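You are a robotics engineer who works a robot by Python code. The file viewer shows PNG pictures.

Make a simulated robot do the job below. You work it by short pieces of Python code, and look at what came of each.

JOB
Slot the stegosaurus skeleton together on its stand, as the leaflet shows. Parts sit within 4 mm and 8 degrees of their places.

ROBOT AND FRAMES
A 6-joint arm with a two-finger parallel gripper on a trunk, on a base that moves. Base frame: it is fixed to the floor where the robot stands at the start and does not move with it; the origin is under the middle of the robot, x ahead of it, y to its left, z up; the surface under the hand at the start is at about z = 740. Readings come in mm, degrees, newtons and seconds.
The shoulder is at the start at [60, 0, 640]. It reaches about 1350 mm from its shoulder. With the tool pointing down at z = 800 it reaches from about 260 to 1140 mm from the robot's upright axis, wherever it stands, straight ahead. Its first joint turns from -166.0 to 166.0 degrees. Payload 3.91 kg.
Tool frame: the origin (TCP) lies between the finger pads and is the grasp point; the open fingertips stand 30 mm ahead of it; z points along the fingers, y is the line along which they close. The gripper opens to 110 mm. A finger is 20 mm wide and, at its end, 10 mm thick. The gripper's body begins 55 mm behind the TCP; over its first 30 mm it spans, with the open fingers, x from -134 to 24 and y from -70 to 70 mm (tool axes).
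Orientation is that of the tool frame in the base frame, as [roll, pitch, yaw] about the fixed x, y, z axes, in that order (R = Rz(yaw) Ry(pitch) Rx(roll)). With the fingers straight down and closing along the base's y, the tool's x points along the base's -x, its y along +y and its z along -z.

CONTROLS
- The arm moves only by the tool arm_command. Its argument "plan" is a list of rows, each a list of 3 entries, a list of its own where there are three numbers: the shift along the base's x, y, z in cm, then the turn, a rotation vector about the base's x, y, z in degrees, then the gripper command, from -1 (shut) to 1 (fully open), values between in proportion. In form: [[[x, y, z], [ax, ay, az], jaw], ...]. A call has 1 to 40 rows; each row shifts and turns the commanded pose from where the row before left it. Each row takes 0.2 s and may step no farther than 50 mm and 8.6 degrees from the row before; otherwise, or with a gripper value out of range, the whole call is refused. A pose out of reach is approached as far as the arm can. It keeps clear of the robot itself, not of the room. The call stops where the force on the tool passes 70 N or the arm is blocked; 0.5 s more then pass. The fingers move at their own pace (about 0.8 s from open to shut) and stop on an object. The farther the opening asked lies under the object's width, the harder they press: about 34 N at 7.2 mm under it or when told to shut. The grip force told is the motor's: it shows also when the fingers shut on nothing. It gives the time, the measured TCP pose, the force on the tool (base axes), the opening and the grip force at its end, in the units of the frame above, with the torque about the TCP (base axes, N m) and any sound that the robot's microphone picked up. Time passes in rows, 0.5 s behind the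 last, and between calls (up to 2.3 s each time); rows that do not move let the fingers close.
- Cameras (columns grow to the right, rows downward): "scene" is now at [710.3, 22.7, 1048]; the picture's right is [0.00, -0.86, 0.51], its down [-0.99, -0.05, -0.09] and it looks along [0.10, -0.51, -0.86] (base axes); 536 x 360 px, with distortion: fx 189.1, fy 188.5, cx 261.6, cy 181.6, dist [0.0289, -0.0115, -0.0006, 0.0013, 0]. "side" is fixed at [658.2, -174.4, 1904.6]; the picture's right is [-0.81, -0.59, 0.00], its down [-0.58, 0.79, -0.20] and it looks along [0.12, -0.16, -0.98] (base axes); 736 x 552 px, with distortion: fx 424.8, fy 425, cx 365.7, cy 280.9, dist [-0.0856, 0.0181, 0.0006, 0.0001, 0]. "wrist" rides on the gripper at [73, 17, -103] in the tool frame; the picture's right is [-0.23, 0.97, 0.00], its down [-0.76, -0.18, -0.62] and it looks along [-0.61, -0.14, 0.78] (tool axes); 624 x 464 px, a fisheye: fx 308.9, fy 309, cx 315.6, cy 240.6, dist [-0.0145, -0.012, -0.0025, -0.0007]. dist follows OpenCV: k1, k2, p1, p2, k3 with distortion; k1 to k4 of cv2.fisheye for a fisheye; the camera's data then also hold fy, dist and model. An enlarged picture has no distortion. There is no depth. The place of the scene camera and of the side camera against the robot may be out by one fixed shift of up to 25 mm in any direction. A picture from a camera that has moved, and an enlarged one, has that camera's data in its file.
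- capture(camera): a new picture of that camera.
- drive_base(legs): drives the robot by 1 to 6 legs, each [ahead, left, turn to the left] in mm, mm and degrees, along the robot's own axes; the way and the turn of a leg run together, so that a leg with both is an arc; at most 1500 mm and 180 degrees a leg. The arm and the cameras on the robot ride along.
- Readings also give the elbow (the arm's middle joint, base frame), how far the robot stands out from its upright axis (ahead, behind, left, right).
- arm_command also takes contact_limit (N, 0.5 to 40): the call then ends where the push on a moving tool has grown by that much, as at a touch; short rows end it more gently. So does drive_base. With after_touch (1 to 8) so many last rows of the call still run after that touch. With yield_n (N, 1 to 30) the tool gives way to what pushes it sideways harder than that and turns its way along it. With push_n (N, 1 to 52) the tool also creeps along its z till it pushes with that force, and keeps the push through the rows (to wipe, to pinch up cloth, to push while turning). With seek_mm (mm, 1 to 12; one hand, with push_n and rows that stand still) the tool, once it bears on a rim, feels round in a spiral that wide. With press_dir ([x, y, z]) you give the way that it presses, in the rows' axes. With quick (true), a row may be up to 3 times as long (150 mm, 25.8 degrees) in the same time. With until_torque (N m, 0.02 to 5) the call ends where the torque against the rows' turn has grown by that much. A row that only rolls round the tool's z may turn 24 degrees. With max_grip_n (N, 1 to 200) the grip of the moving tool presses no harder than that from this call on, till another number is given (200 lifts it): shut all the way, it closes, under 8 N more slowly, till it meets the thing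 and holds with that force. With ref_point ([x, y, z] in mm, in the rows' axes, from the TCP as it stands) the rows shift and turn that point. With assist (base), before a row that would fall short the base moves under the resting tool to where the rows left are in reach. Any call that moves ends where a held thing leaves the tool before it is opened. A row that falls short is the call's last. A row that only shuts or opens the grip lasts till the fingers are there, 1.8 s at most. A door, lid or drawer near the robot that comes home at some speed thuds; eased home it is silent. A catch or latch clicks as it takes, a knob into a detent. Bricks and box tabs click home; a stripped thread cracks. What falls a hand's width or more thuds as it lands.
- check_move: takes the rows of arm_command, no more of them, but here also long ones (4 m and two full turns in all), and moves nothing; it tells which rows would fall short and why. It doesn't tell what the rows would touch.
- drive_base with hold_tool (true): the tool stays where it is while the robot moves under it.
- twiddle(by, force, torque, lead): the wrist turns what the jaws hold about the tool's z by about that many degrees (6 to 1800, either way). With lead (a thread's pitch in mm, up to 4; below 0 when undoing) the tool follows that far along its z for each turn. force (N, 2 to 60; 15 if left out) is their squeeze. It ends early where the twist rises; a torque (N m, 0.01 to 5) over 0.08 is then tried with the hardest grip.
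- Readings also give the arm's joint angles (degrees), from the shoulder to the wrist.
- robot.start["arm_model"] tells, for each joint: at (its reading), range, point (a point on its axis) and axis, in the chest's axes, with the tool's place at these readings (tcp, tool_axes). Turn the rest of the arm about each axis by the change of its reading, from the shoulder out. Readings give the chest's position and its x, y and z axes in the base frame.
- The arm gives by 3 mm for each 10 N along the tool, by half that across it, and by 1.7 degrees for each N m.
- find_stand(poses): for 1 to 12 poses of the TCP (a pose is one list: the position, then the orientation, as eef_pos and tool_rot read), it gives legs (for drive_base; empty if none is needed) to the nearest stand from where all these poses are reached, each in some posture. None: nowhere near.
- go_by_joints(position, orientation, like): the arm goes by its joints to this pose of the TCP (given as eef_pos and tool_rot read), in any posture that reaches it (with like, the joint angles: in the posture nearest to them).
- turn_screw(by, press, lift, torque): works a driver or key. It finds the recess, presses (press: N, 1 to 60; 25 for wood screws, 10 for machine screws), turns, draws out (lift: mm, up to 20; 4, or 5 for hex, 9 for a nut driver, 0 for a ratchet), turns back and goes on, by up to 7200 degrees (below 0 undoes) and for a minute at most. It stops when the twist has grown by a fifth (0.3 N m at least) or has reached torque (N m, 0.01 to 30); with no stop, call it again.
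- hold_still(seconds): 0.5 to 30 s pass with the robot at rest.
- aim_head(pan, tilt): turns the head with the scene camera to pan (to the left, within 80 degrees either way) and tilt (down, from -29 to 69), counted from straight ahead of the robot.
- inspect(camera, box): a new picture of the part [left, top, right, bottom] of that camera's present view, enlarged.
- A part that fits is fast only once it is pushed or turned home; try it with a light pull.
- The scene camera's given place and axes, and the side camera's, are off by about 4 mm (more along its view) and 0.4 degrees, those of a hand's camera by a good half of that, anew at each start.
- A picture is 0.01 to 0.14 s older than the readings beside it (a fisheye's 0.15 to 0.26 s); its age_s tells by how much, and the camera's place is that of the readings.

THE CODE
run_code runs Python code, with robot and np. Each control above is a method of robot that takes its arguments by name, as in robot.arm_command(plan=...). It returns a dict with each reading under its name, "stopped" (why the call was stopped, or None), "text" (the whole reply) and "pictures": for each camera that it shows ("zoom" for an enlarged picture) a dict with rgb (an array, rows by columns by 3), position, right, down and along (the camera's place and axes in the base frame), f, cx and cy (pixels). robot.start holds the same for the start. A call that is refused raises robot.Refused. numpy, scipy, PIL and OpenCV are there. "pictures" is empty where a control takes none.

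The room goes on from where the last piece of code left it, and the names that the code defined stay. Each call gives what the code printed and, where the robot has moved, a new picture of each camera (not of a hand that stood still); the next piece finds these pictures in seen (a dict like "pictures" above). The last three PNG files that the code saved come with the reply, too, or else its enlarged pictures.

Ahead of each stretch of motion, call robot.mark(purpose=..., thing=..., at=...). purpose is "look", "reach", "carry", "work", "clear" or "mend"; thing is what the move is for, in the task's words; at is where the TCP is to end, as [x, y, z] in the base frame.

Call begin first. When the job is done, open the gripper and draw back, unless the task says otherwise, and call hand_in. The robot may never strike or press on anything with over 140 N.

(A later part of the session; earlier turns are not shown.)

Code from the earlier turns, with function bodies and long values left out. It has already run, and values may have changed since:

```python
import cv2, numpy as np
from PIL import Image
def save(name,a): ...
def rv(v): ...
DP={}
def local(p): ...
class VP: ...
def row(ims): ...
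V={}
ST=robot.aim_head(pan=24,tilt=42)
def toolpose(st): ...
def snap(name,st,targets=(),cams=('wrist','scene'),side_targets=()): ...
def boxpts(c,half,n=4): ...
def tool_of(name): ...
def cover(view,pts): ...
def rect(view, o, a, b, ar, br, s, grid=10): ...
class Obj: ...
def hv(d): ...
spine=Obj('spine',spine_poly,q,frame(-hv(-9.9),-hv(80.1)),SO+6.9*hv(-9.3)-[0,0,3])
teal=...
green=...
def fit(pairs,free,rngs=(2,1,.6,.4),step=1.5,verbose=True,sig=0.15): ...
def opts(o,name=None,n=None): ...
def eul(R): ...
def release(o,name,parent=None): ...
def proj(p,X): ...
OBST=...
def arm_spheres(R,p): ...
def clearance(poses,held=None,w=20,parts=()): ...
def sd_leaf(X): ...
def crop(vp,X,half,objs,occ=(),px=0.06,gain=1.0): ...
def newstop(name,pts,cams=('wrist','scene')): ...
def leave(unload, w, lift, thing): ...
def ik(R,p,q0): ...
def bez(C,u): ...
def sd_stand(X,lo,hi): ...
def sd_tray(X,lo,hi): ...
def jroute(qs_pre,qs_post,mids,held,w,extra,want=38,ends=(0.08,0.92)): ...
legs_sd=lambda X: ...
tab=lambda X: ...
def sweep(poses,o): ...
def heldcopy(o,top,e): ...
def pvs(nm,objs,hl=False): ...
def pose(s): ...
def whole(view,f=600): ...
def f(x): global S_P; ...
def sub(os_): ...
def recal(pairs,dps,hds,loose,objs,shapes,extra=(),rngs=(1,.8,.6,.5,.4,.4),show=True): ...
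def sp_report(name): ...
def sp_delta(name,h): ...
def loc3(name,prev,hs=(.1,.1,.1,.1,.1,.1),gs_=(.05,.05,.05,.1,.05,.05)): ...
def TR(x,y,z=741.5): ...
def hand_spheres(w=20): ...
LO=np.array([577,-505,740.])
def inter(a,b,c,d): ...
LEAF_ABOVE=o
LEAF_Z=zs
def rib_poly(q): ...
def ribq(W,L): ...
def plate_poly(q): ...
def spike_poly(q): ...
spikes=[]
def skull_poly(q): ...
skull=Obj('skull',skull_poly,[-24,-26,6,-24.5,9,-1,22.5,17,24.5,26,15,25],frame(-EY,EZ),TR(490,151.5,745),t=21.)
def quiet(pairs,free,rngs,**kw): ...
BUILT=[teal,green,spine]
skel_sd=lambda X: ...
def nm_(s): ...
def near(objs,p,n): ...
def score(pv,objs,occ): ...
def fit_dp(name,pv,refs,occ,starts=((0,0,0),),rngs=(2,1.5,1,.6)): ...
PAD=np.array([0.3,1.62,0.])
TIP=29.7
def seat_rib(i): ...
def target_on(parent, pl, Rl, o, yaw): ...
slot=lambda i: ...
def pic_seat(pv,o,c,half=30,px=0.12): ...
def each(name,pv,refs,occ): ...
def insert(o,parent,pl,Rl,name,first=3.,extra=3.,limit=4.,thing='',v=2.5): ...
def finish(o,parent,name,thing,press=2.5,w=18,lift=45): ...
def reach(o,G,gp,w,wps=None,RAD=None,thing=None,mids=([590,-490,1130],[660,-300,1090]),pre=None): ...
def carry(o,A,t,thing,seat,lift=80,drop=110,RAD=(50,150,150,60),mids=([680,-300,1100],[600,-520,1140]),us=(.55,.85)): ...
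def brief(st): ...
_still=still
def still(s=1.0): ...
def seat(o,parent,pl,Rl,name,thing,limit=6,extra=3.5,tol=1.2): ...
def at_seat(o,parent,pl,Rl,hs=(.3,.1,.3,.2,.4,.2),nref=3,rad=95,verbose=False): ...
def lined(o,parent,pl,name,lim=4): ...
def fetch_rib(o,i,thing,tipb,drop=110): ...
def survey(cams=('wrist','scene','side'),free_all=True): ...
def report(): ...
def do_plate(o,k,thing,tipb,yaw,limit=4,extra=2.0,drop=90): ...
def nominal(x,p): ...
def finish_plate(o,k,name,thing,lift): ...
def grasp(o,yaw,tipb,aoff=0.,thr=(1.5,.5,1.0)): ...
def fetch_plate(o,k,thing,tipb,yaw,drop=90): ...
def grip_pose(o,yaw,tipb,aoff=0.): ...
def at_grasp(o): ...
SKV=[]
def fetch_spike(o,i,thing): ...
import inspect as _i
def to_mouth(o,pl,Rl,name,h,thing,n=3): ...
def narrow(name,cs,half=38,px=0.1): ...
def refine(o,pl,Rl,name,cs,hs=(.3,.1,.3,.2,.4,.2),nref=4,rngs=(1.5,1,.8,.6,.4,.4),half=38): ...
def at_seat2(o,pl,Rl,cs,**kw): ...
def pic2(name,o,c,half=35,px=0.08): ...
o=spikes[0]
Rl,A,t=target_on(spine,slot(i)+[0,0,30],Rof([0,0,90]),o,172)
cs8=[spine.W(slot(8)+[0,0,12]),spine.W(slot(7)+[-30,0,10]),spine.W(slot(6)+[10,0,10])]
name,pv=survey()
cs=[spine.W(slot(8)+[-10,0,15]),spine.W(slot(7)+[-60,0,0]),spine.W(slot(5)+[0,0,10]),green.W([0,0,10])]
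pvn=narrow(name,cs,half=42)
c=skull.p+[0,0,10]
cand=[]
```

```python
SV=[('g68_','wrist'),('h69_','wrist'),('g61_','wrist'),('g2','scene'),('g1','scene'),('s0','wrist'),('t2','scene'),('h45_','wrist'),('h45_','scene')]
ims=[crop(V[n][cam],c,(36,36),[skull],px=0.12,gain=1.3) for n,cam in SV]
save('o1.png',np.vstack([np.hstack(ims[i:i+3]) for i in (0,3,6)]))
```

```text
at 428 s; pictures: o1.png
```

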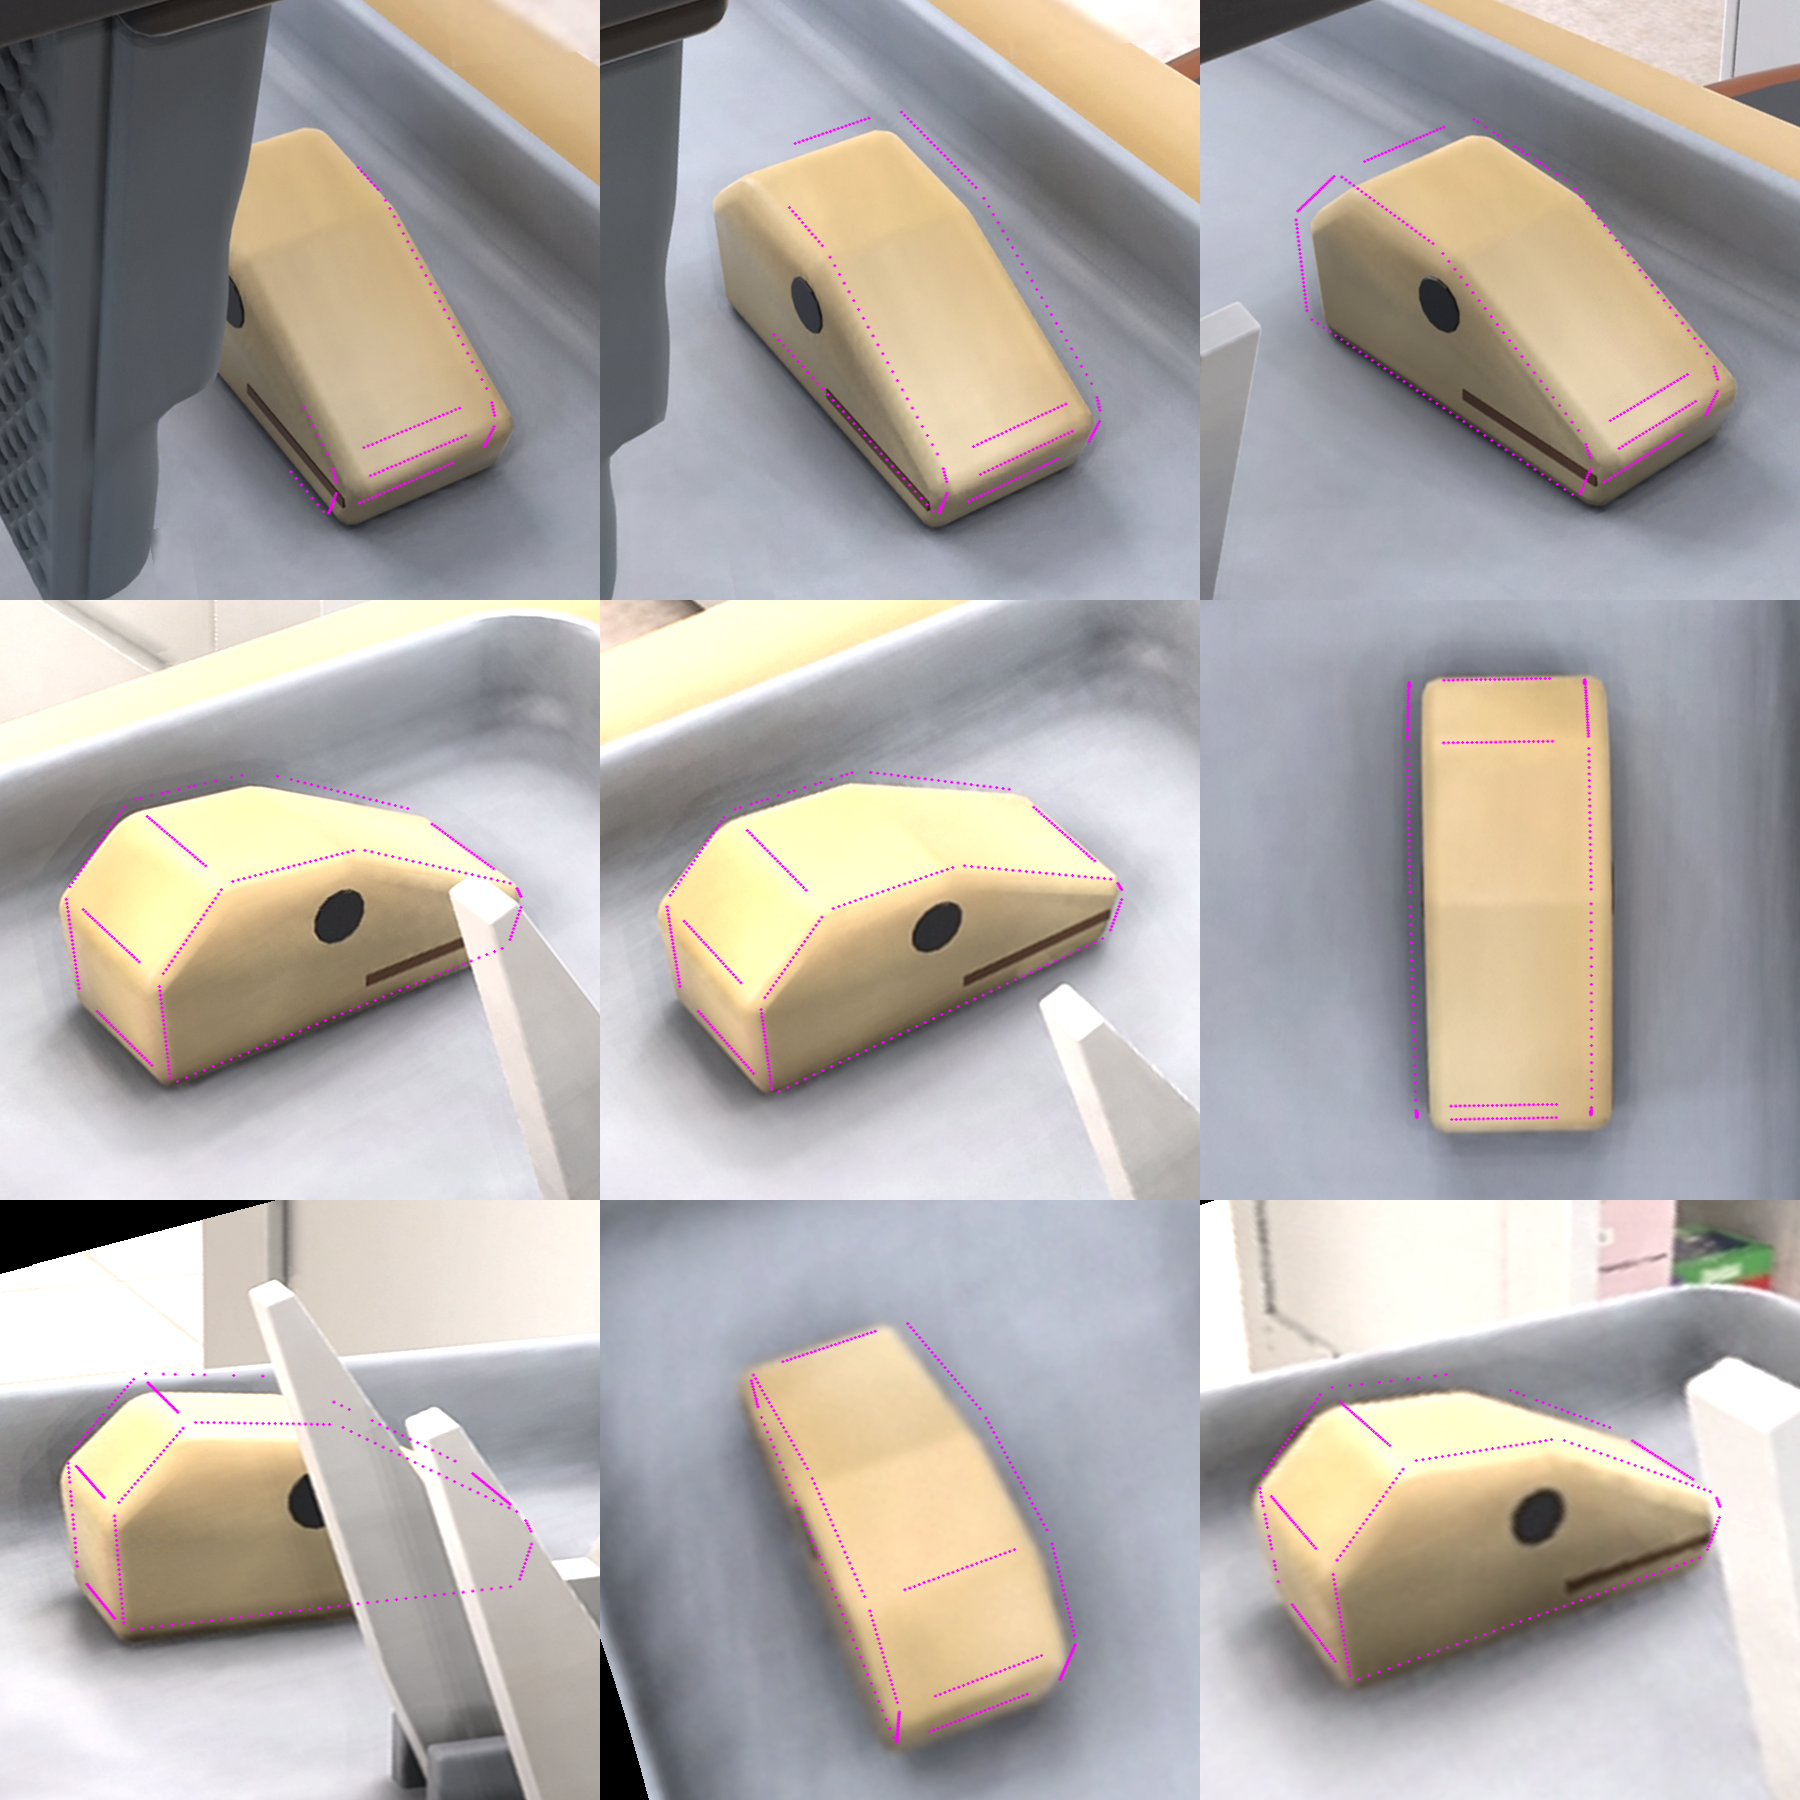

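```python
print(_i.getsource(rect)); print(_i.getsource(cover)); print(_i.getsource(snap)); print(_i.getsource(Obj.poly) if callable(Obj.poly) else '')
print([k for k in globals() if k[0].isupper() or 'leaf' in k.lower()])
import os; print(sorted(os.listdir('.')))
Pp=np.array(spine.poly()); print(Pp[(Pp[:,0]<-120)].round(1).tolist())
```

```text
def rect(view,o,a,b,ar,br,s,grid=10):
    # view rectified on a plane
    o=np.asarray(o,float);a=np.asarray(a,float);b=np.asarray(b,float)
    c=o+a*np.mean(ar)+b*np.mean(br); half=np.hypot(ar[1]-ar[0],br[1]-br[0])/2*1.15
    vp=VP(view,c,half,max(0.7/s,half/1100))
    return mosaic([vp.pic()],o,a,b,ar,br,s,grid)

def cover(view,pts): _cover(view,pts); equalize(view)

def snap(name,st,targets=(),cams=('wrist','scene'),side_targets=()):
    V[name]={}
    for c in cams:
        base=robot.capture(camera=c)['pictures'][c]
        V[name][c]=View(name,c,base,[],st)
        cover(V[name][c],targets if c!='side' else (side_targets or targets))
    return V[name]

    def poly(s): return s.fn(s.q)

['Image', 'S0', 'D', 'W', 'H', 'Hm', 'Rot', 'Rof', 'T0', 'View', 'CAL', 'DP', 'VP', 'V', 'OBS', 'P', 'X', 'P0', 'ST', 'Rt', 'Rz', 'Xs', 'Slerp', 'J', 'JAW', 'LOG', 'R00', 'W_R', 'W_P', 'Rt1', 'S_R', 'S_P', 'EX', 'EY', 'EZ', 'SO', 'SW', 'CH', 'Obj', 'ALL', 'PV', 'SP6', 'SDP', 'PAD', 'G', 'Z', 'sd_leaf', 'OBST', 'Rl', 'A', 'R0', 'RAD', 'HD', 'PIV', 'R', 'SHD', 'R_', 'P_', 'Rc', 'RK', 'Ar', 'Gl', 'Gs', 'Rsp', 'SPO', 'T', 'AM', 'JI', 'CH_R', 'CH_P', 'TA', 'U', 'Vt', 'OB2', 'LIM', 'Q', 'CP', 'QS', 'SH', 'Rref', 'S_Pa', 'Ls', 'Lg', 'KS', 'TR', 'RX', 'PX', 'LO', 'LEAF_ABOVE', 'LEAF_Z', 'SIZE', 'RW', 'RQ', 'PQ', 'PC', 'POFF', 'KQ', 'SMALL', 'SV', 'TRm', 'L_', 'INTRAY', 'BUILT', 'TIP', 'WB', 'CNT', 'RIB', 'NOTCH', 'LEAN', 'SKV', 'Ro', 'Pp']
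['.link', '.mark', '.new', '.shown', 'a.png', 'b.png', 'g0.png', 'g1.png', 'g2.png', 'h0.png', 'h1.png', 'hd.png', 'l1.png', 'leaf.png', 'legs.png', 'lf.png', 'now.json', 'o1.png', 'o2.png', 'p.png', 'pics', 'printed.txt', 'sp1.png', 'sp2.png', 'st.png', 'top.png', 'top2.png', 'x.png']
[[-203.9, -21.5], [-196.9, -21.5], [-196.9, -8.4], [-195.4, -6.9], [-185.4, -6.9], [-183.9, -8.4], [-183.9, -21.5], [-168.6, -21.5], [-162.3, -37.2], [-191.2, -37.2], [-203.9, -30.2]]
at 428 s; pictures: none, as the robot has not moved
```

View /leaf.png

```text
The path /leaf.png does not exist. Please provide a valid path.
```

```python
print(os.getcwd())
for f in ['leaf.png','lf.png','l1.png']: print(f,Image.open(f).size)
print(type(LO),LO if np.size(LO)<20 else '',type(LEAF_ABOVE),np.shape(LEAF_ABOVE) if not isinstance(LEAF_ABOVE,dict) else LEAF_ABOVE.keys(),type(LEAF_Z), np.shape(LEAF_Z) if not isinstance(LEAF_Z,dict) else LEAF_Z.keys())
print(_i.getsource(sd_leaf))
save('o1.png',np.array(Image.open('leaf.png').convert('RGB'))); save('o2.png',np.array(Image.open('lf.png').convert('RGB')))
```

```text
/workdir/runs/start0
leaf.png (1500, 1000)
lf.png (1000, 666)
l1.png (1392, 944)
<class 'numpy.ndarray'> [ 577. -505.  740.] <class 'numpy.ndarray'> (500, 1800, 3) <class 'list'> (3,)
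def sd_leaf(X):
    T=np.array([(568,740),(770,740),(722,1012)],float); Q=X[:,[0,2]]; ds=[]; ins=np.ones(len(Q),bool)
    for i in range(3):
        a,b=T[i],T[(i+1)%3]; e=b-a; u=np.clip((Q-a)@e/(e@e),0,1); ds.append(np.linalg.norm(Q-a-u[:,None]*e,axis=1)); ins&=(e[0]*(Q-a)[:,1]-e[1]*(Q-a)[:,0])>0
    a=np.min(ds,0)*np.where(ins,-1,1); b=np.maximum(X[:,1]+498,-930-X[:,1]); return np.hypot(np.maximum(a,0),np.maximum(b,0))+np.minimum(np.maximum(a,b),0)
at 428 s; pictures: o1.png, o2.png
```

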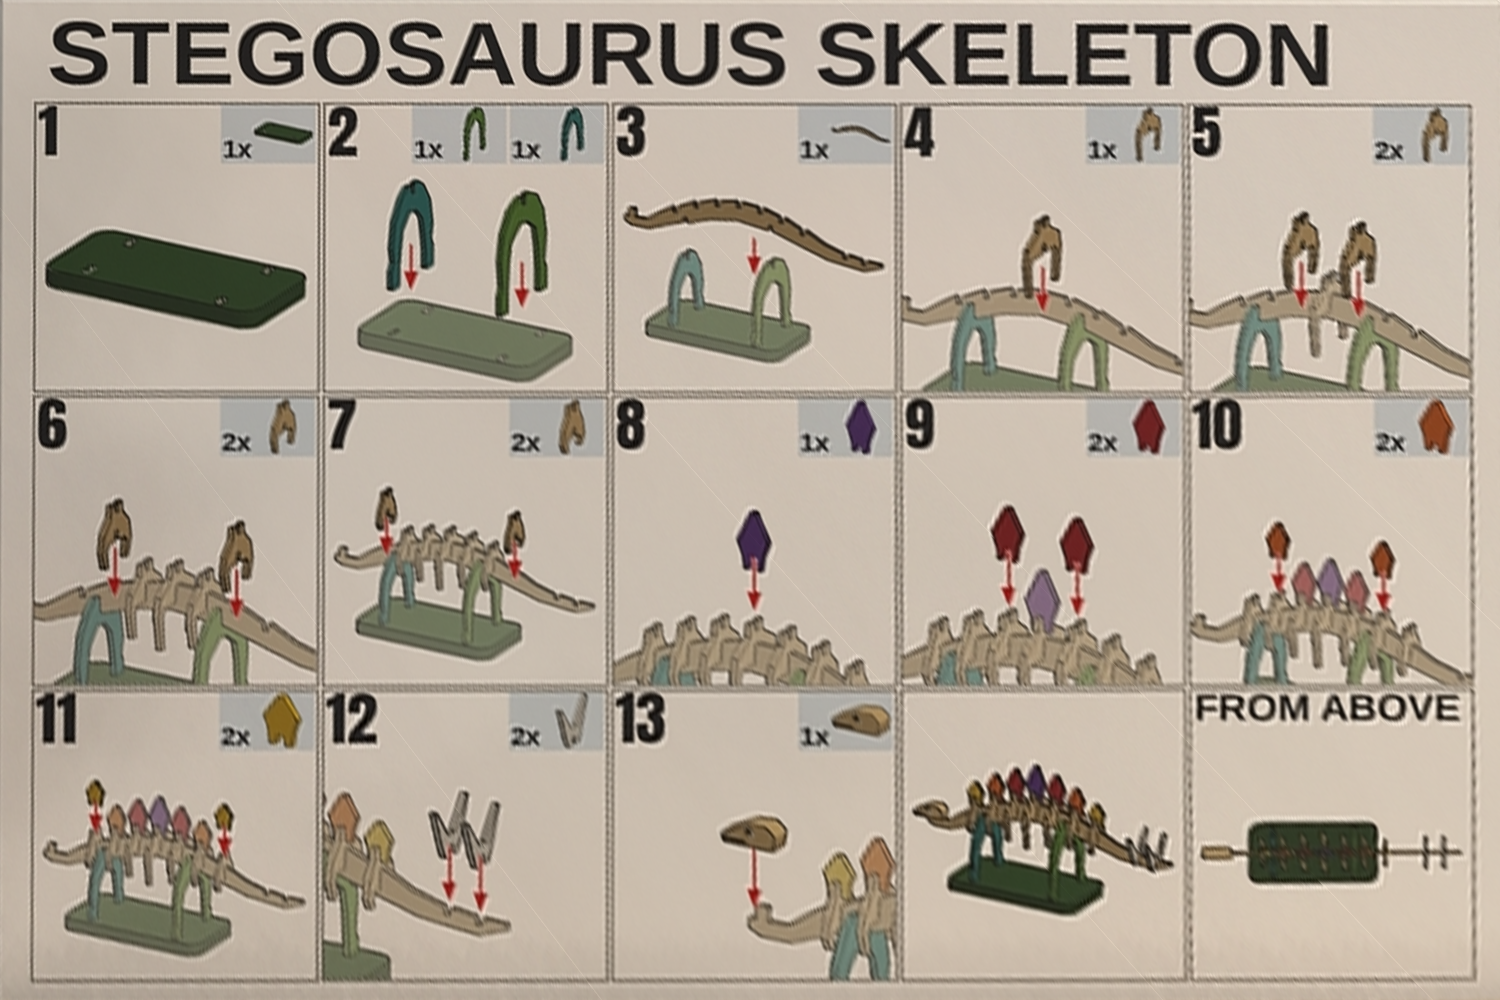

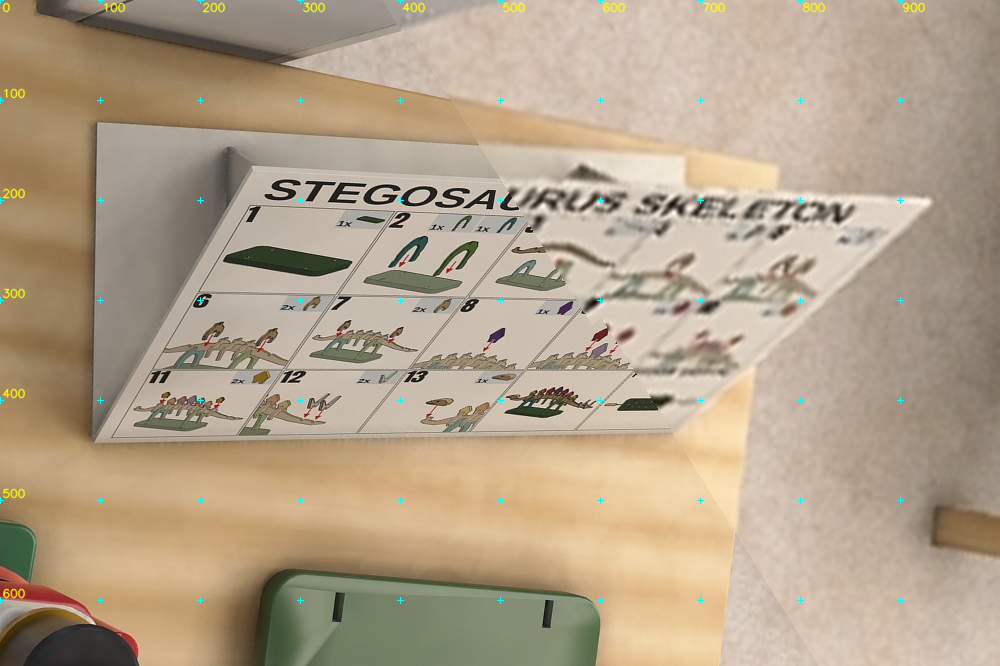

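```python
print([type(z) for z in LEAF_Z],[z['rgb'].shape if isinstance(z,dict) else np.shape(z) for z in LEAF_Z])
z1=robot.inspect(camera='wrist',box=[392,175,472,235])['pictures']['zoom']
z2=robot.inspect(camera='wrist',box=[455,165,535,225])['pictures']['zoom']
z3=robot.inspect(camera='wrist',box=[500,150,580,210])['pictures']['zoom']
save('o1.png',LEAF_ABOVE); save('o2.png',np.hstack([np.rot90(z['rgb'],2) for z in (z3,z2,z1)]))
```

```text
[<class 'dict'>, <class 'dict'>, <class 'dict'>] [(357, 536, 3), (357, 536, 3), (357, 536, 3)]
at 428 s; pictures: o1.png, o2.png
```

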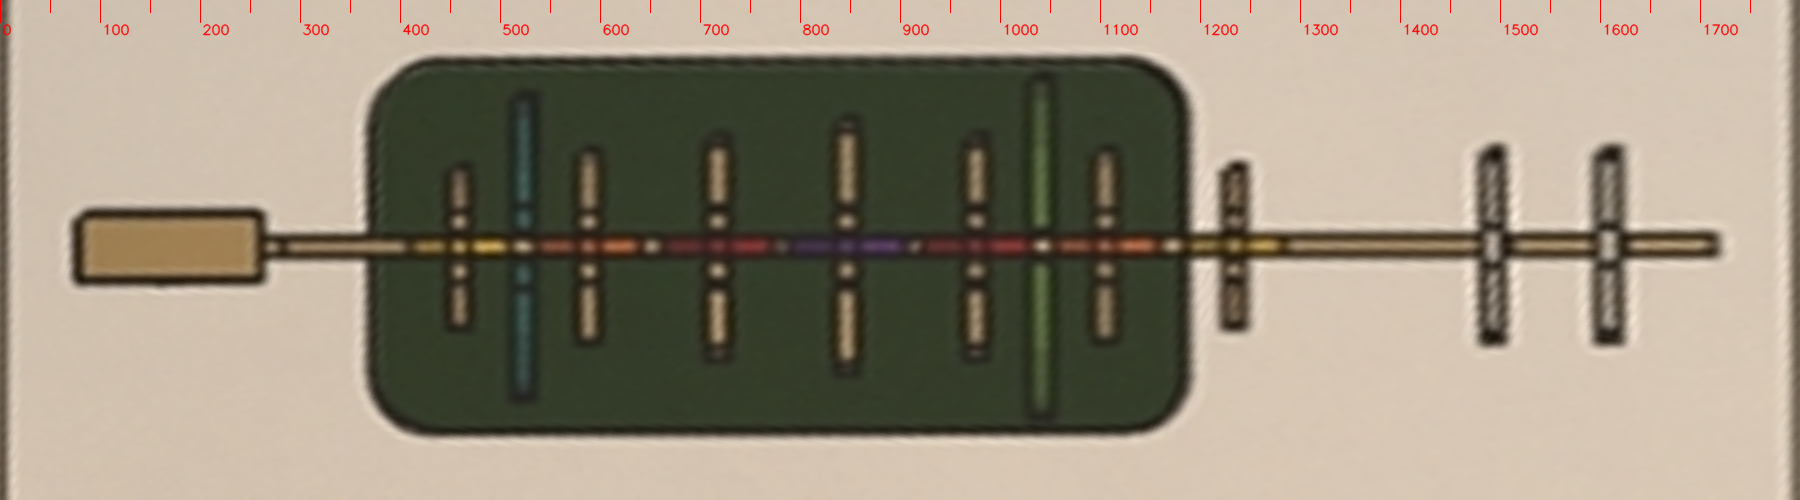

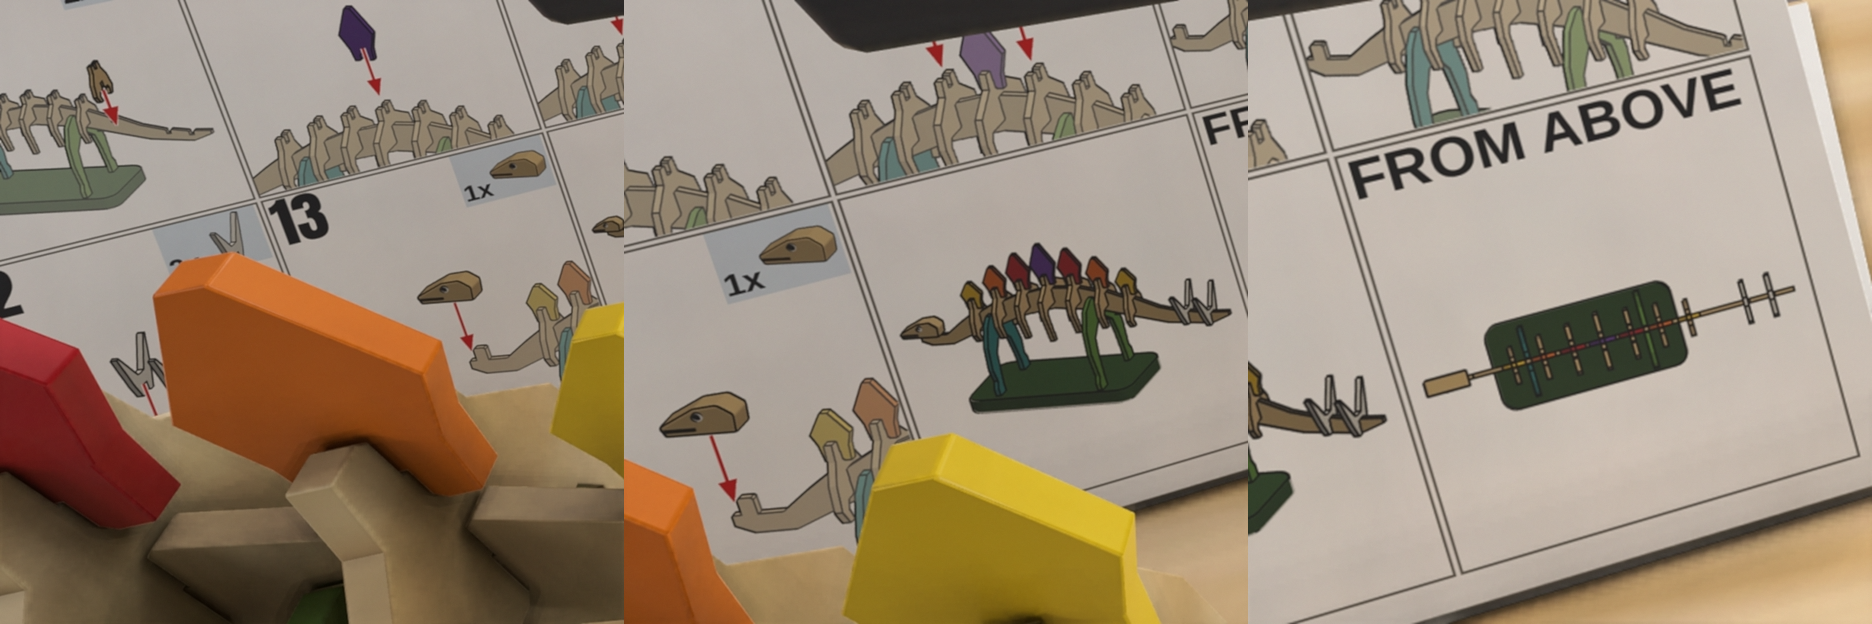

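```python
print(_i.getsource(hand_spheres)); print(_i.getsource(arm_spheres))
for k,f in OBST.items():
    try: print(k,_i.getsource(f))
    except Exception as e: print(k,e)
print(Pp[(Pp[:,0]<-90)].round(1).tolist())
for x in BUILT: 
    P=opts(x); L=(P-spine.W([-190.4,0,-21.5]))@spine.pose()[0]; print(x.name,L.min(0).round(),L.max(0).round())
print(spine.W([-190.4,0,-21.5]))
```

```text
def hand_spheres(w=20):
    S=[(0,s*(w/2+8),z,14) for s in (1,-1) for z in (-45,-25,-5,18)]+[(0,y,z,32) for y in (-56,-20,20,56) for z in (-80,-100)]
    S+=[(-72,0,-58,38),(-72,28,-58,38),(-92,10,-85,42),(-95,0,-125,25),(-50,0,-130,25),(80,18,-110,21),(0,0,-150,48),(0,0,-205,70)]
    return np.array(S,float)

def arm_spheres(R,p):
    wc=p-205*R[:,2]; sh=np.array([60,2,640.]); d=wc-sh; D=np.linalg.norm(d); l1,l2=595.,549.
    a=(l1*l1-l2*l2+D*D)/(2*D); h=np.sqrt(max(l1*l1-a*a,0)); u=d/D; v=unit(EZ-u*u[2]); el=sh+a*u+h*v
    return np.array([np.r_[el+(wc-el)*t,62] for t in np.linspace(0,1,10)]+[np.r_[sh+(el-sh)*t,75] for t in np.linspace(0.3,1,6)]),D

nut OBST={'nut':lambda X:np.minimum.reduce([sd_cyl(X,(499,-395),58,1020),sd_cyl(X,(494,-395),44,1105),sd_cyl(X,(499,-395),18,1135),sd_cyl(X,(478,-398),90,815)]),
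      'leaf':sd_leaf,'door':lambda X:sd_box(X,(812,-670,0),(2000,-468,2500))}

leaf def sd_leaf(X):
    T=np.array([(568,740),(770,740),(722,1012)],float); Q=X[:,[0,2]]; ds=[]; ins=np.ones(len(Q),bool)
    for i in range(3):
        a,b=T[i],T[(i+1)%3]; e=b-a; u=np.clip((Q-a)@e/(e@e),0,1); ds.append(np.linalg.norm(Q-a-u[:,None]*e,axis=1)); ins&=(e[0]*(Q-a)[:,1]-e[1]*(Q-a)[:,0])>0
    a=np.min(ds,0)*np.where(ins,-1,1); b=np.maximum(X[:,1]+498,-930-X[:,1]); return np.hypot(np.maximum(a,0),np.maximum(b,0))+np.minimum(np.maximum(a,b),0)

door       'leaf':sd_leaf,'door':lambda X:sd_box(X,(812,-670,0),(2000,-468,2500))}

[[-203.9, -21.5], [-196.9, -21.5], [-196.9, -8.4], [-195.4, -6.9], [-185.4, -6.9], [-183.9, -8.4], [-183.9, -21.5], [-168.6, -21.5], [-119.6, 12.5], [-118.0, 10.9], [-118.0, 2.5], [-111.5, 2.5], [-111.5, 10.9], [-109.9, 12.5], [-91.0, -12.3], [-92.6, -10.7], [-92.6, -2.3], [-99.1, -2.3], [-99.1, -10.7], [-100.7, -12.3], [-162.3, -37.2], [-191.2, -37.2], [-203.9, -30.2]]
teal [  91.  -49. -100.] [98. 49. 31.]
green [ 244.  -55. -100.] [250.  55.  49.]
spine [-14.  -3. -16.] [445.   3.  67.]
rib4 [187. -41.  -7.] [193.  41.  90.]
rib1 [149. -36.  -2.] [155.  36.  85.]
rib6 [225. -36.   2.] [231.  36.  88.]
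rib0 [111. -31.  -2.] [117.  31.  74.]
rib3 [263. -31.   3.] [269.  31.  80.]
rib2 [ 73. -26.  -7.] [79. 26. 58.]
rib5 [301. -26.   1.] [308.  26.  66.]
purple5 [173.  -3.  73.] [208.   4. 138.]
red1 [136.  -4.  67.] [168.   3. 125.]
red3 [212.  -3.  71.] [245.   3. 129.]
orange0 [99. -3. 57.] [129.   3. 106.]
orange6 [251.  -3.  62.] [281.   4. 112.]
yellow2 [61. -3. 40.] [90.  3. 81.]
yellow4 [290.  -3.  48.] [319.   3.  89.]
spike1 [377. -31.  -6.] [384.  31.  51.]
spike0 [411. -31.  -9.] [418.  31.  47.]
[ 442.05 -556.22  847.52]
at 428 s; pictures: none, as the robot has not moved
```

```python
As,ts=spine.pose(); SEAT=np.array([-199.5,0,-21.5])
def gp_on(R,p,yaw,lean,tipb,aoff):
    x=R[:,0]*np.sign(R[:,0]@hv(yaw)); z=-R[:,2]; G=np.stack([x,np.cross(z,x),z],1)@rv([0,-lean,0])
    return G,p+R@np.array([aoff,0,tipb])-G@(PAD+[0,0,TIP])
for yaw in (82,262):
    for lean in (-20,-10,0,10,15,20,25,30,35,45):
        for aoff in (0,9):
            G,gp=gp_on(As,ts+As@SEAT,yaw,lean,8,aoff)
            cl=clearance([(G,gp),(G,gp+[0,0,30]),(G,gp+[0,0,60])],None,34,parts=[x for x in BUILT if x is not spine])[0]
            m=min((v[0],k,v[2]) for k,v in cl.items() if k not in OBST)
            print(yaw,lean,aoff,eul(G),gp.round(),'nut',cl['nut'],'leaf',cl['leaf'][0],m)
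```

```text
82 -20 0 [179.99 -19.77  81.71] [ 440. -557.  883.] nut (53, 0, 21) leaf 137 (-35, 'yellow2', 16)
82 -20 9 [179.99 -19.77  81.71] [ 439. -566.  883.] nut (62, 0, 21) leaf 138 (-33, 'orange0', 18)
82 -10 0 [179.99  -9.77  81.7 ] [ 441. -552.  885.] nut (26, 0, 21) leaf 137 (-37, 'yellow2', 16)
82 -10 9 [179.99  -9.77  81.7 ] [ 440. -561.  885.] nut (35, 0, 21) leaf 138 (-36, 'orange0', 18)
82 0 0 [179.99   0.23  81.7 ] [ 442. -547.  885.] nut (1, 0, 21) leaf 137 (-21, 'yellow2', 16)
82 0 9 [179.99   0.23  81.7 ] [ 440. -556.  885.] nut (10, 0, 21) leaf 138 (-24, 'yellow2', 16)
82 10 0 [179.99  10.23  81.7 ] [ 442. -542.  885.] nut (-21, 1, 21) leaf 137 (-2, 'yellow2', 16)
82 10 9 [179.99  10.23  81.7 ] [ 441. -551.  885.] nut (-12, 1, 21) leaf 138 (-8, 'yellow2', 16)
82 15 0 [179.99  15.23  81.7 ] [ 443. -540.  884.] nut (-31, 0, 21) leaf 135 (7, 'yellow2', 16)
82 15 9 [179.99  15.23  81.7 ] [ 442. -548.  884.] nut (-22, 1, 21) leaf 136 (1, 'yellow2', 16)
82 20 0 [179.99  20.23  81.7 ] [ 443. -537.  883.] nut (-40, 0, 21) leaf 133 (17, 'yellow2', 16)
82 20 9 [179.99  20.23  81.7 ] [ 442. -546.  883.] nut (-31, 1, 21) leaf 134 (10, 'yellow2', 16)
82 25 0 [179.99  25.23  81.69] [ 444. -535.  882.] nut (-49, 0, 23) leaf 130 (26, 'yellow2', 16)
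82 25 9 [179.99  25.23  81.69] [ 442. -544.  883.] nut (-41, 0, 23) leaf 131 (19, 'yellow2', 16)
82 30 0 [179.98  30.23  81.69] [ 444. -532.  881.] nut (-64, 1, 23) leaf 126 (35, 'yellow2', 16)
82 30 9 [179.98  30.23  81.69] [ 443. -541.  881.] nut (-57, 0, 23) leaf 128 (28, 'yellow2', 16)
82 35 0 [179.98  35.23  81.69] [ 444. -530.  880.] nut (-76, 1, 23) leaf 123 (45, 'yellow2', 16)
82 35 9 [179.98  35.23  81.69] [ 443. -539.  880.] nut (-70, 1, 23) leaf 124 (37, 'yellow2', 16)
82 45 0 [179.98  45.23  81.69] [ 445. -526.  877.] nut (-83, 2, 23) leaf 116 (62, 'yellow2', 16)
82 45 9 [179.98  45.23  81.69] [ 443. -535.  877.] nut (-84, 2, 23) leaf 117 (54, 'yellow2', 16)
262 -20 0 [-179.99  -20.23  -98.3 ] [ 446. -537.  883.] nut (-48, 0, 19) leaf 130 (65, 'yellow2', 3)
262 -20 9 [-179.99  -20.23  -98.3 ] [ 445. -546.  883.] nut (-43, 0, 19) leaf 131 (56, 'yellow2', 3)
262 -10 0 [-179.99  -10.23  -98.3 ] [ 446. -542.  885.] nut (-37, 0, 18) leaf 134 (63, 'yellow2', 21)
262 -10 9 [-179.99  -10.23  -98.3 ] [ 444. -551.  885.] nut (-30, 0, 18) leaf 135 (55, 'yellow2', 3)
262 0 0 [-179.99   -0.23  -98.3 ] [ 445. -547.  885.] nut (-22, 1, 18) leaf 134 (39, 'orange0', 21)
262 0 9 [-179.99   -0.23  -98.3 ] [ 444. -556.  885.] nut (-14, 1, 18) leaf 135 (33, 'orange0', 21)
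262 10 0 [-179.99    9.77  -98.3 ] [ 444. -552.  885.] nut (-3, 1, 18) leaf 134 (13, 'orange0', 21)
262 10 9 [-179.99    9.77  -98.3 ] [ 443. -561.  885.] nut (5, 1, 18) leaf 136 (10, 'orange0', 21)
262 15 0 [-179.99   14.77  -98.3 ] [ 444. -555.  884.] nut (7, 1, 18) leaf 134 (2, 'orange0', 21)
262 15 9 [-179.99   14.77  -98.3 ] [ 443. -564.  884.] nut (15, 0, 18) leaf 136 (0, 'orange0', 21)
262 20 0 [-179.99   19.77  -98.29] [ 444. -557.  884.] nut (18, 0, 18) leaf 134 (-6, 'orange0', 21)
262 20 9 [-179.99   19.77  -98.29] [ 442. -566.  884.] nut (27, 1, 18) leaf 136 (-5, 'orange0', 21)
262 25 0 [-179.99   24.77  -98.29] [ 443. -559.  883.] nut (30, 0, 18) leaf 134 (-6, 'orange0', 21)
262 25 9 [-179.99   24.77  -98.29] [ 442. -568.  883.] nut (38, 0, 18) leaf 135 (-6, 'red1', 21)
262 30 0 [-179.98   29.77  -98.29] [ 443. -562.  881.] nut (42, 0, 18) leaf 134 (-6, 'orange0', 21)
262 30 9 [-179.98   29.77  -98.29] [ 442. -571.  881.] nut (50, 0, 18) leaf 135 (-8, 'rib1', 21)
262 35 0 [-179.98   34.77  -98.29] [ 443. -564.  880.] nut (54, 0, 18) leaf 134 (-7, 'red1', 21)
262 35 9 [-179.98   34.77  -98.29] [ 441. -573.  880.] nut (63, 0, 18) leaf 135 (-13, 'rib1', 21)
262 45 0 [-179.98   44.77  -98.29] [ 442. -568.  877.] nut (72, 0, 7) leaf 132 (-23, 'purple5', 23)
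262 45 9 [-179.98   44.77  -98.29] [ 441. -577.  877.] nut (80, 0, 7) leaf 133 (-28, 'purple5', 23)
at 428 s; pictures: none, as the robot has not moved
```

```python
name=nm_('v'); Rt,pt=toolpose(ST)
hp=np.array([(x,y,z) for x in (-140,-70,0,60,110) for y in (-90,0,90) for z in (30,-60,-150)],float)@Rt.T+pt
nutp=boxpts([499,-395,940],[80,80,200],4)
V[name]={}; newstop(name,np.r_[hp,nutp],cams=('side',))
HSIDE=name
v=V[name]['side']; Rc_,Pc_=v.pose(); print('side cam in tool',Rt.T@(Pc_-pt))
for cam in ('wrist','scene'):
    vv=V[at_seat2.last][cam]; R_,P_2=vv.pose(); R1,p1=tool_of(at_seat2.last); print(cam,R1.T@(P_2-p1),(R1.T@R_).round(2).T)
vp=VP(v,pt+Rt@[-20,0,-70],(150,130),0.22,up=(1,0,0)); a=vp.show(False,1.3)
for s in hand_spheres(16):
    X=pt+Rt@s[:3]; uv=vp.proj(X[None])[0]; r=s[3]*vp.f/np.linalg.norm(X-Pc_); cv2.circle(a,(int(uv[0]),int(uv[1])),int(r),(255,0,255),1,cv2.LINE_AA)
save('o1.png',a)
vp=VP(v,[490,-420,950],(160,130),0.25,up=(1,0,0)); a=vp.show(False,1.3)
th=np.linspace(0,6.283,120)
for cx_,r,z in ((499,58,1020),(499,58,900),(494,44,1105),(499,18,1135)):
    for q in vp.proj(np.c_[cx_+r*np.cos(th),-395+r*np.sin(th),np.full(120,z)]): cv2.circle(a,(int(q[0]),int(q[1])),1,(0,255,255),-1)
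save('o2.png',a)
```

```text
side cam in tool [-427.08  833.48 -850.29]
wrist [  72.72   18.85 -106.57] [[-0.23  0.97 -0.  ]
 [-0.76 -0.18 -0.62]
 [-0.61 -0.14  0.78]]
scene [-56.09  32.58 -17.21] [[-0.   -0.98  0.18]
 [ 0.86 -0.1  -0.5 ]
 [ 0.51  0.15  0.85]]
at 428 s; pictures: o1.png, o2.png
```

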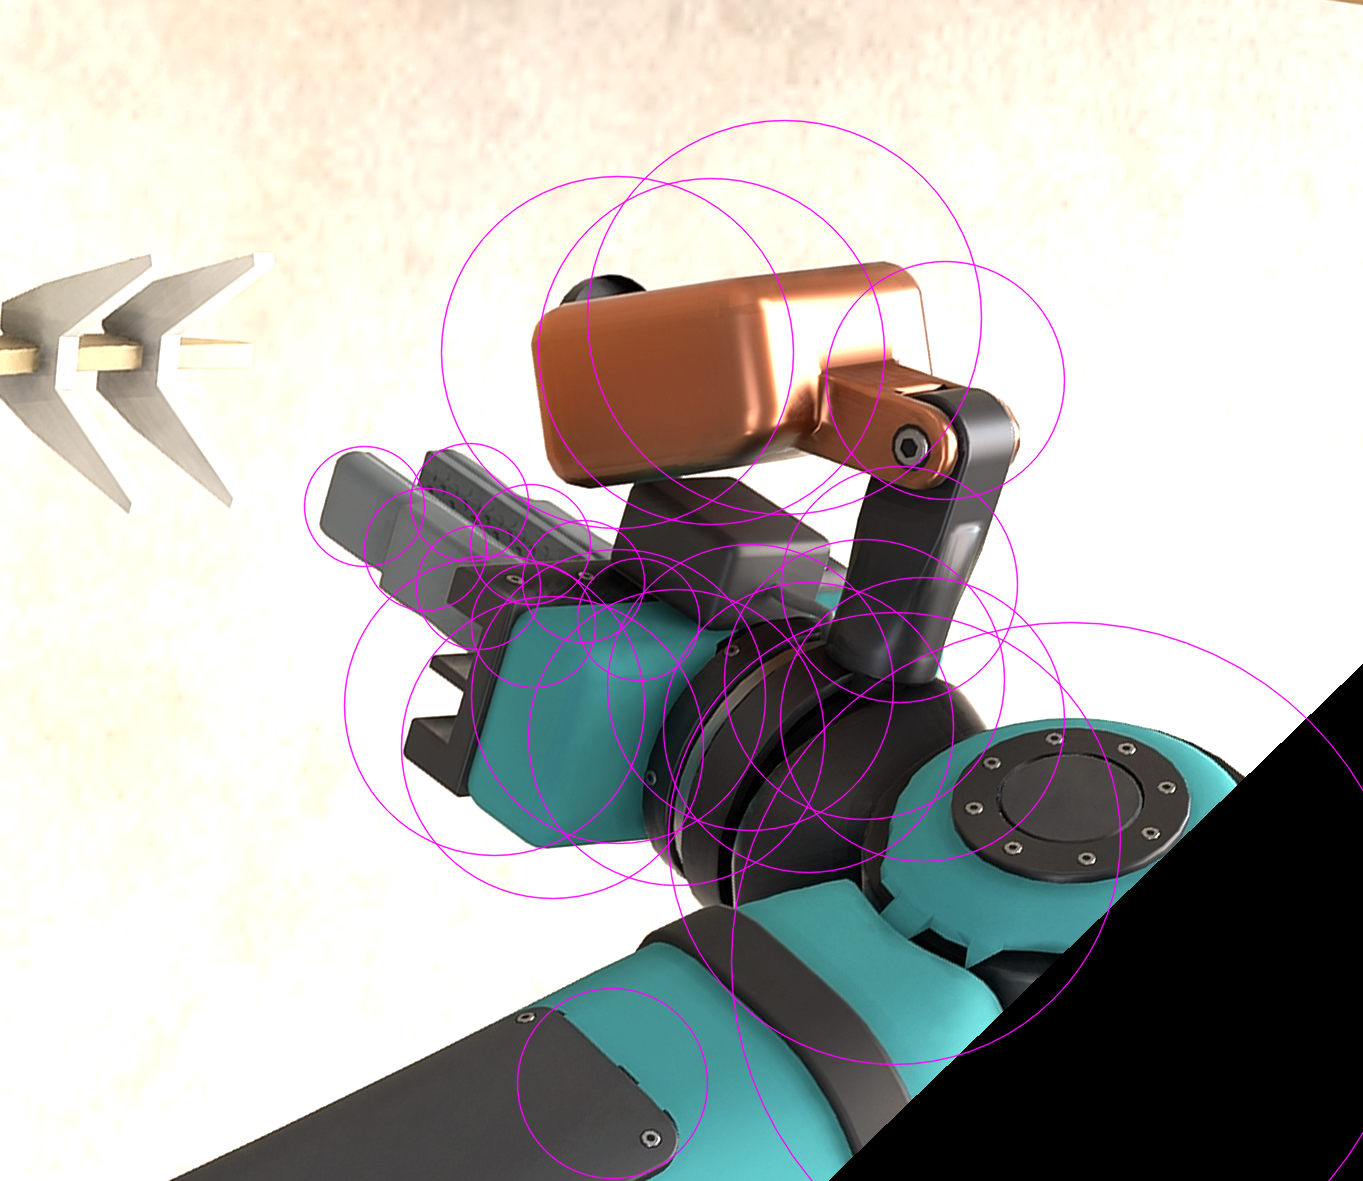

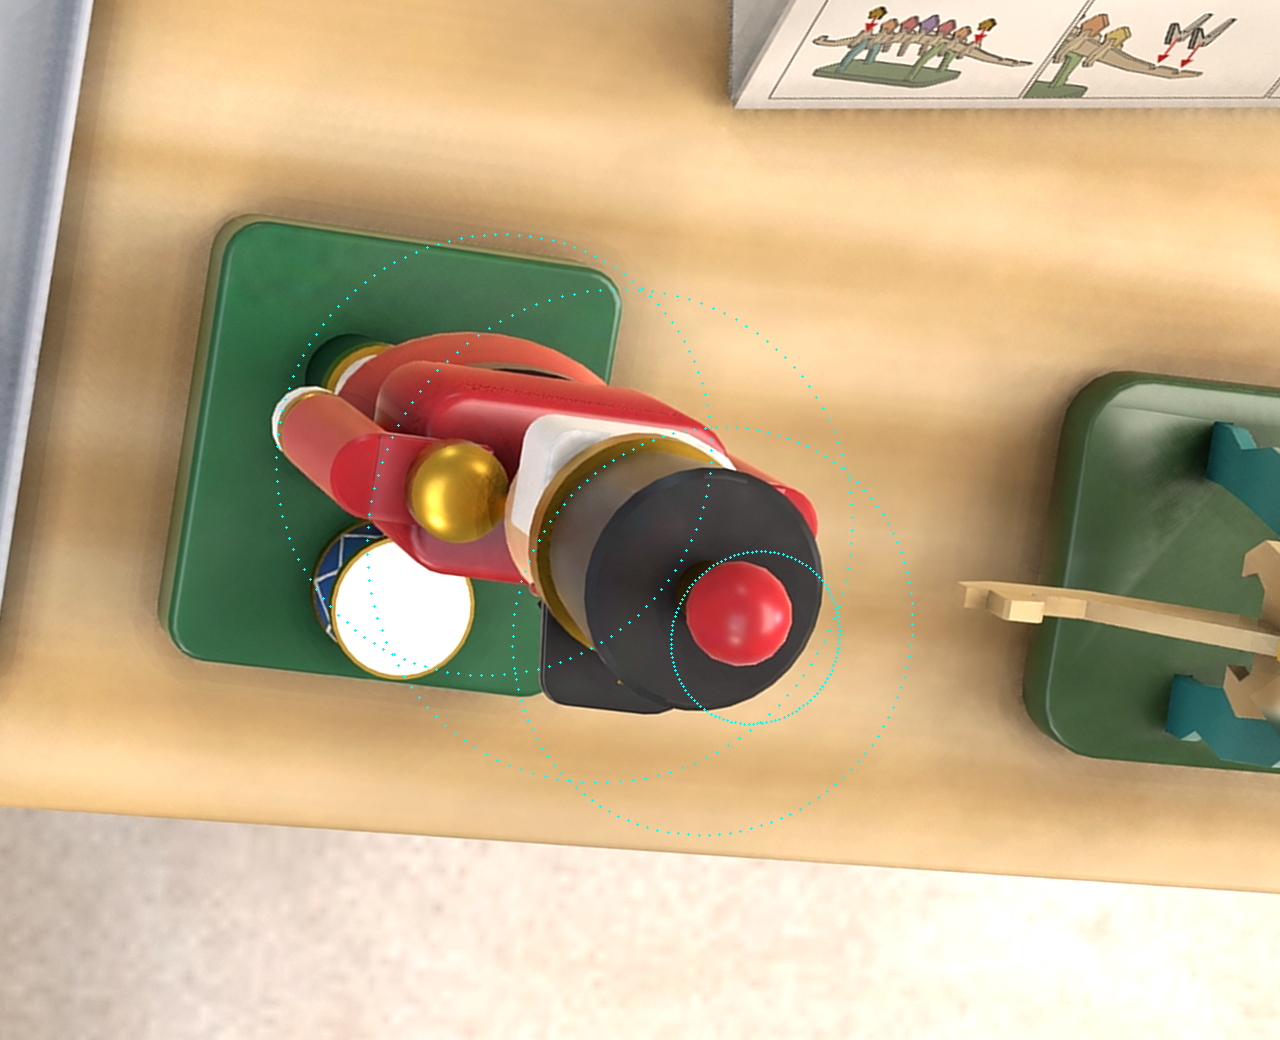

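```python
am=robot.start['arm_model']; print([(j['range']) for j in am['joints']] if 'joints' in am else am)
print({k:v for k,v in ST.items() if 'joint' in k})
for lean in (0,4,6,8):
    for aoff in (14,18,22):
        G,gp=gp_on(As,ts+As@SEAT,262,lean,8,aoff)
        cl=clearance([(G,gp),(G,gp+[0,0,30]),(G,gp+[0,0,60])],None,34,parts=[x for x in BUILT if x is not spine])[0]
        m=sorted((v[0],k,v[2]) for k,v in cl.items() if k not in OBST)[:3]
        print(lean,aoff,gp.round(),'nut',cl['nut'],m)
```

```text
{'at': [-8.64, -6.17, 0.0, 102.26, 0.01, 83.8, 8.65], 'range': [[-164.0, 164.0], [-84.0, 118.0], [0.0, 0.0], [2.0, 147.0], [-164.0, 164.0], [-115.0, 115.0], [-172.0, 172.0]], 'point': [[-1.2, -0.1, -149.3], [-1.6, -0.1, 0.7], [-20.9, -3.1, 177.4], [-20.7, -3.0, 595.0], [156.3, 23.9, 622.8], [522.2, 79.5, 584.3], [522.5, 79.5, 514.3]], 'axis': [[0.0025, 0.0002, -1.0], [-0.1502, 0.9887, -0.0001], [0.0, 0.0, 0.0], [-0.1502, 0.9887, -0.0001], [0.9834, 0.1493, -0.1035], [-0.1501, 0.9887, 0.0001], [0.0046, 0.0008, -1.0]], 'slides': [False, False, False, False, False, False, False], 'tcp': [523.1, 79.7, 379.3], 'tool_axes': [[-1.0, 0.0002, -0.0046], [0.0002, 1.0, 0.0008], [0.0046, 0.0008, -1.0]]}
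{'joint angles': [75.7, 45.3, 0.0, 33.2, 13.8, 95.3, -65.5]}
0 14 [ 443. -561.  885.] nut (-10, 0, 18) [(30, 'orange0', 21), (46, 'yellow2', 12), (49, 'red1', 21)]
0 18 [ 442. -565.  885.] nut (-6, 1, 18) [(28, 'orange0', 21), (43, 'yellow2', 1), (45, 'red1', 21)]
0 22 [ 442. -569.  885.] nut (-3, 0, 18) [(27, 'orange0', 21), (39, 'yellow2', 1), (42, 'red1', 21)]
4 14 [ 443. -563.  885.] nut (-3, 0, 18) [(21, 'orange0', 21), (38, 'red1', 21), (40, 'yellow2', 12)]
4 18 [ 442. -567.  885.] nut (1, 1, 18) [(20, 'orange0', 21), (35, 'red1', 21), (37, 'yellow2', 12)]
4 22 [ 442. -571.  885.] nut (5, 1, 18) [(19, 'orange0', 21), (31, 'red1', 21), (33, 'yellow2', 12)]
6 14 [ 443. -564.  885.] nut (1, 0, 18) [(17, 'orange0', 21), (33, 'red1', 21), (37, 'yellow2', 12)]
6 18 [ 442. -568.  885.] nut (5, 1, 18) [(16, 'orange0', 21), (30, 'red1', 21), (33, 'yellow2', 12)]
6 22 [ 441. -572.  885.] nut (9, 1, 18) [(15, 'orange0', 21), (26, 'red1', 21), (30, 'yellow2', 12)]
8 14 [ 442. -565.  885.] nut (5, 0, 18) [(13, 'orange0', 21), (28, 'red1', 21), (33, 'yellow2', 12)]
8 18 [ 442. -569.  885.] nut (9, 1, 18) [(12, 'orange0', 21), (25, 'red1', 21), (30, 'yellow2', 12)]
8 22 [ 441. -573.  885.] nut (13, 1, 18) [(11, 'orange0', 21), (21, 'red1', 21), (27, 'yellow2', 12)]
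at 428 s; pictures: none, as the robot has not moved
```

```python
q_now=np.array(ST['joint angles']); q6=q_now[[0,1,3,4,5,6]]
G,gp=gp_on(As,ts+As@SEAT,262,6,8,18); Gt,gpt=gp_on(skull.R,skull.p,260,6,8,18)
try:
    print(ik(G,gp,q6)); print(ik(Gt,gpt,q6))
except Exception as e:
    print('err',e); print(ik(G,gp,q_now)); print(ik(Gt,gpt,q_now))
print(robot.find_stand(poses=[[list(map(float,gp)),list(map(float,eul(G)))],[list(map(float,gpt)),list(map(float,eul(Gt)))]])['text'] if False else '')
# views that show the nutcracker's near arm
c=np.array([499,-440,940.]); cand=[]
for n in V:
    for cam in V[n]:
        v=V[n][cam]
        try: R,P=v.pose()
        except Exception as e: continue
        loc=(np.array([c])-P)@R
        if loc[0,2]<=0: continue
        best=0
        for t in [v.base]+v.tiles:
            uv=proj(local(t),loc)[0]; H,W=t['rgb'].shape[:2]
            if 0<uv[0]<W and 0<uv[1]<H: best=max(best,t['f'])
        if best: cand.append((round(float(best/np.linalg.norm(loc)),2),n,cam,(P-c).round().tolist()))
cand.sort(reverse=True)
for x in cand[:25]: print(x)
print([n for n in V if 'side' in V[n]])
```

```text
(array([  57.27,   11.73,   95.9 ,    3.9 ,   76.76, -140.01]), 0.0)
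(array([ -2.66,  -9.08, 130.38,   6.93,  57.58, -80.95]), 0.0)

(3.29, 'p3', 'wrist', [-223.0, -373.0, -29.0])
(3.0, 'p4', 'wrist', [-224.0, -374.0, -43.0])
(2.46, 's0', 'side', [170.0, 276.0, 965.0])
(2.45, 'v74_', 'side', [170.0, 276.0, 965.0])
(2.4, 'p6', 'side', [170.0, 276.0, 965.0])
(2.4, 'p5', 'side', [170.0, 276.0, 965.0])
(2.4, 'p4', 'side', [170.0, 276.0, 965.0])
(2.39, 'v73_', 'side', [170.0, 276.0, 965.0])
(2.39, 'v67_', 'side', [170.0, 276.0, 965.0])
(2.39, 'v60_', 'side', [170.0, 276.0, 965.0])
(2.39, 'v31_', 'side', [170.0, 276.0, 965.0])
(2.39, 'p3', 'side', [170.0, 276.0, 965.0])
(1.91, 's0', 'scene', [221.0, 475.0, 108.0])
(1.27, 's25_', 'wrist', [-137.0, -164.0, 117.0])
(1.03, 's55_', 'wrist', [-96.0, -262.0, 109.0])
(1.01, 's54_', 'wrist', [-95.0, -263.0, 127.0])
(0.91, 's47_', 'wrist', [-101.0, -299.0, 129.0])
(0.88, 's46_', 'wrist', [-103.0, -298.0, 151.0])
(0.81, 's39_', 'wrist', [-107.0, -336.0, 145.0])
(0.79, 's38_', 'wrist', [-103.0, -336.0, 169.0])
(0.7, 'p6', 'wrist', [-223.0, -374.0, -68.0])
(0.7, 'p5', 'wrist', [-223.0, -374.0, -68.0])
(0.66, 'p7', 'wrist', [-278.0, -366.0, -70.0])
(0.49, 'h69_', 'wrist', [112.0, 615.0, -62.0])
(0.49, 'h62_', 'wrist', [157.0, 606.0, -63.0])
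['s0', 's1', 'p3', 'p4', 'p5', 'p6', 'v31_', 'v60_', 'v67_', 'v73_', 'v74_']
at 428 s; pictures: none, as the robot has not moved
```

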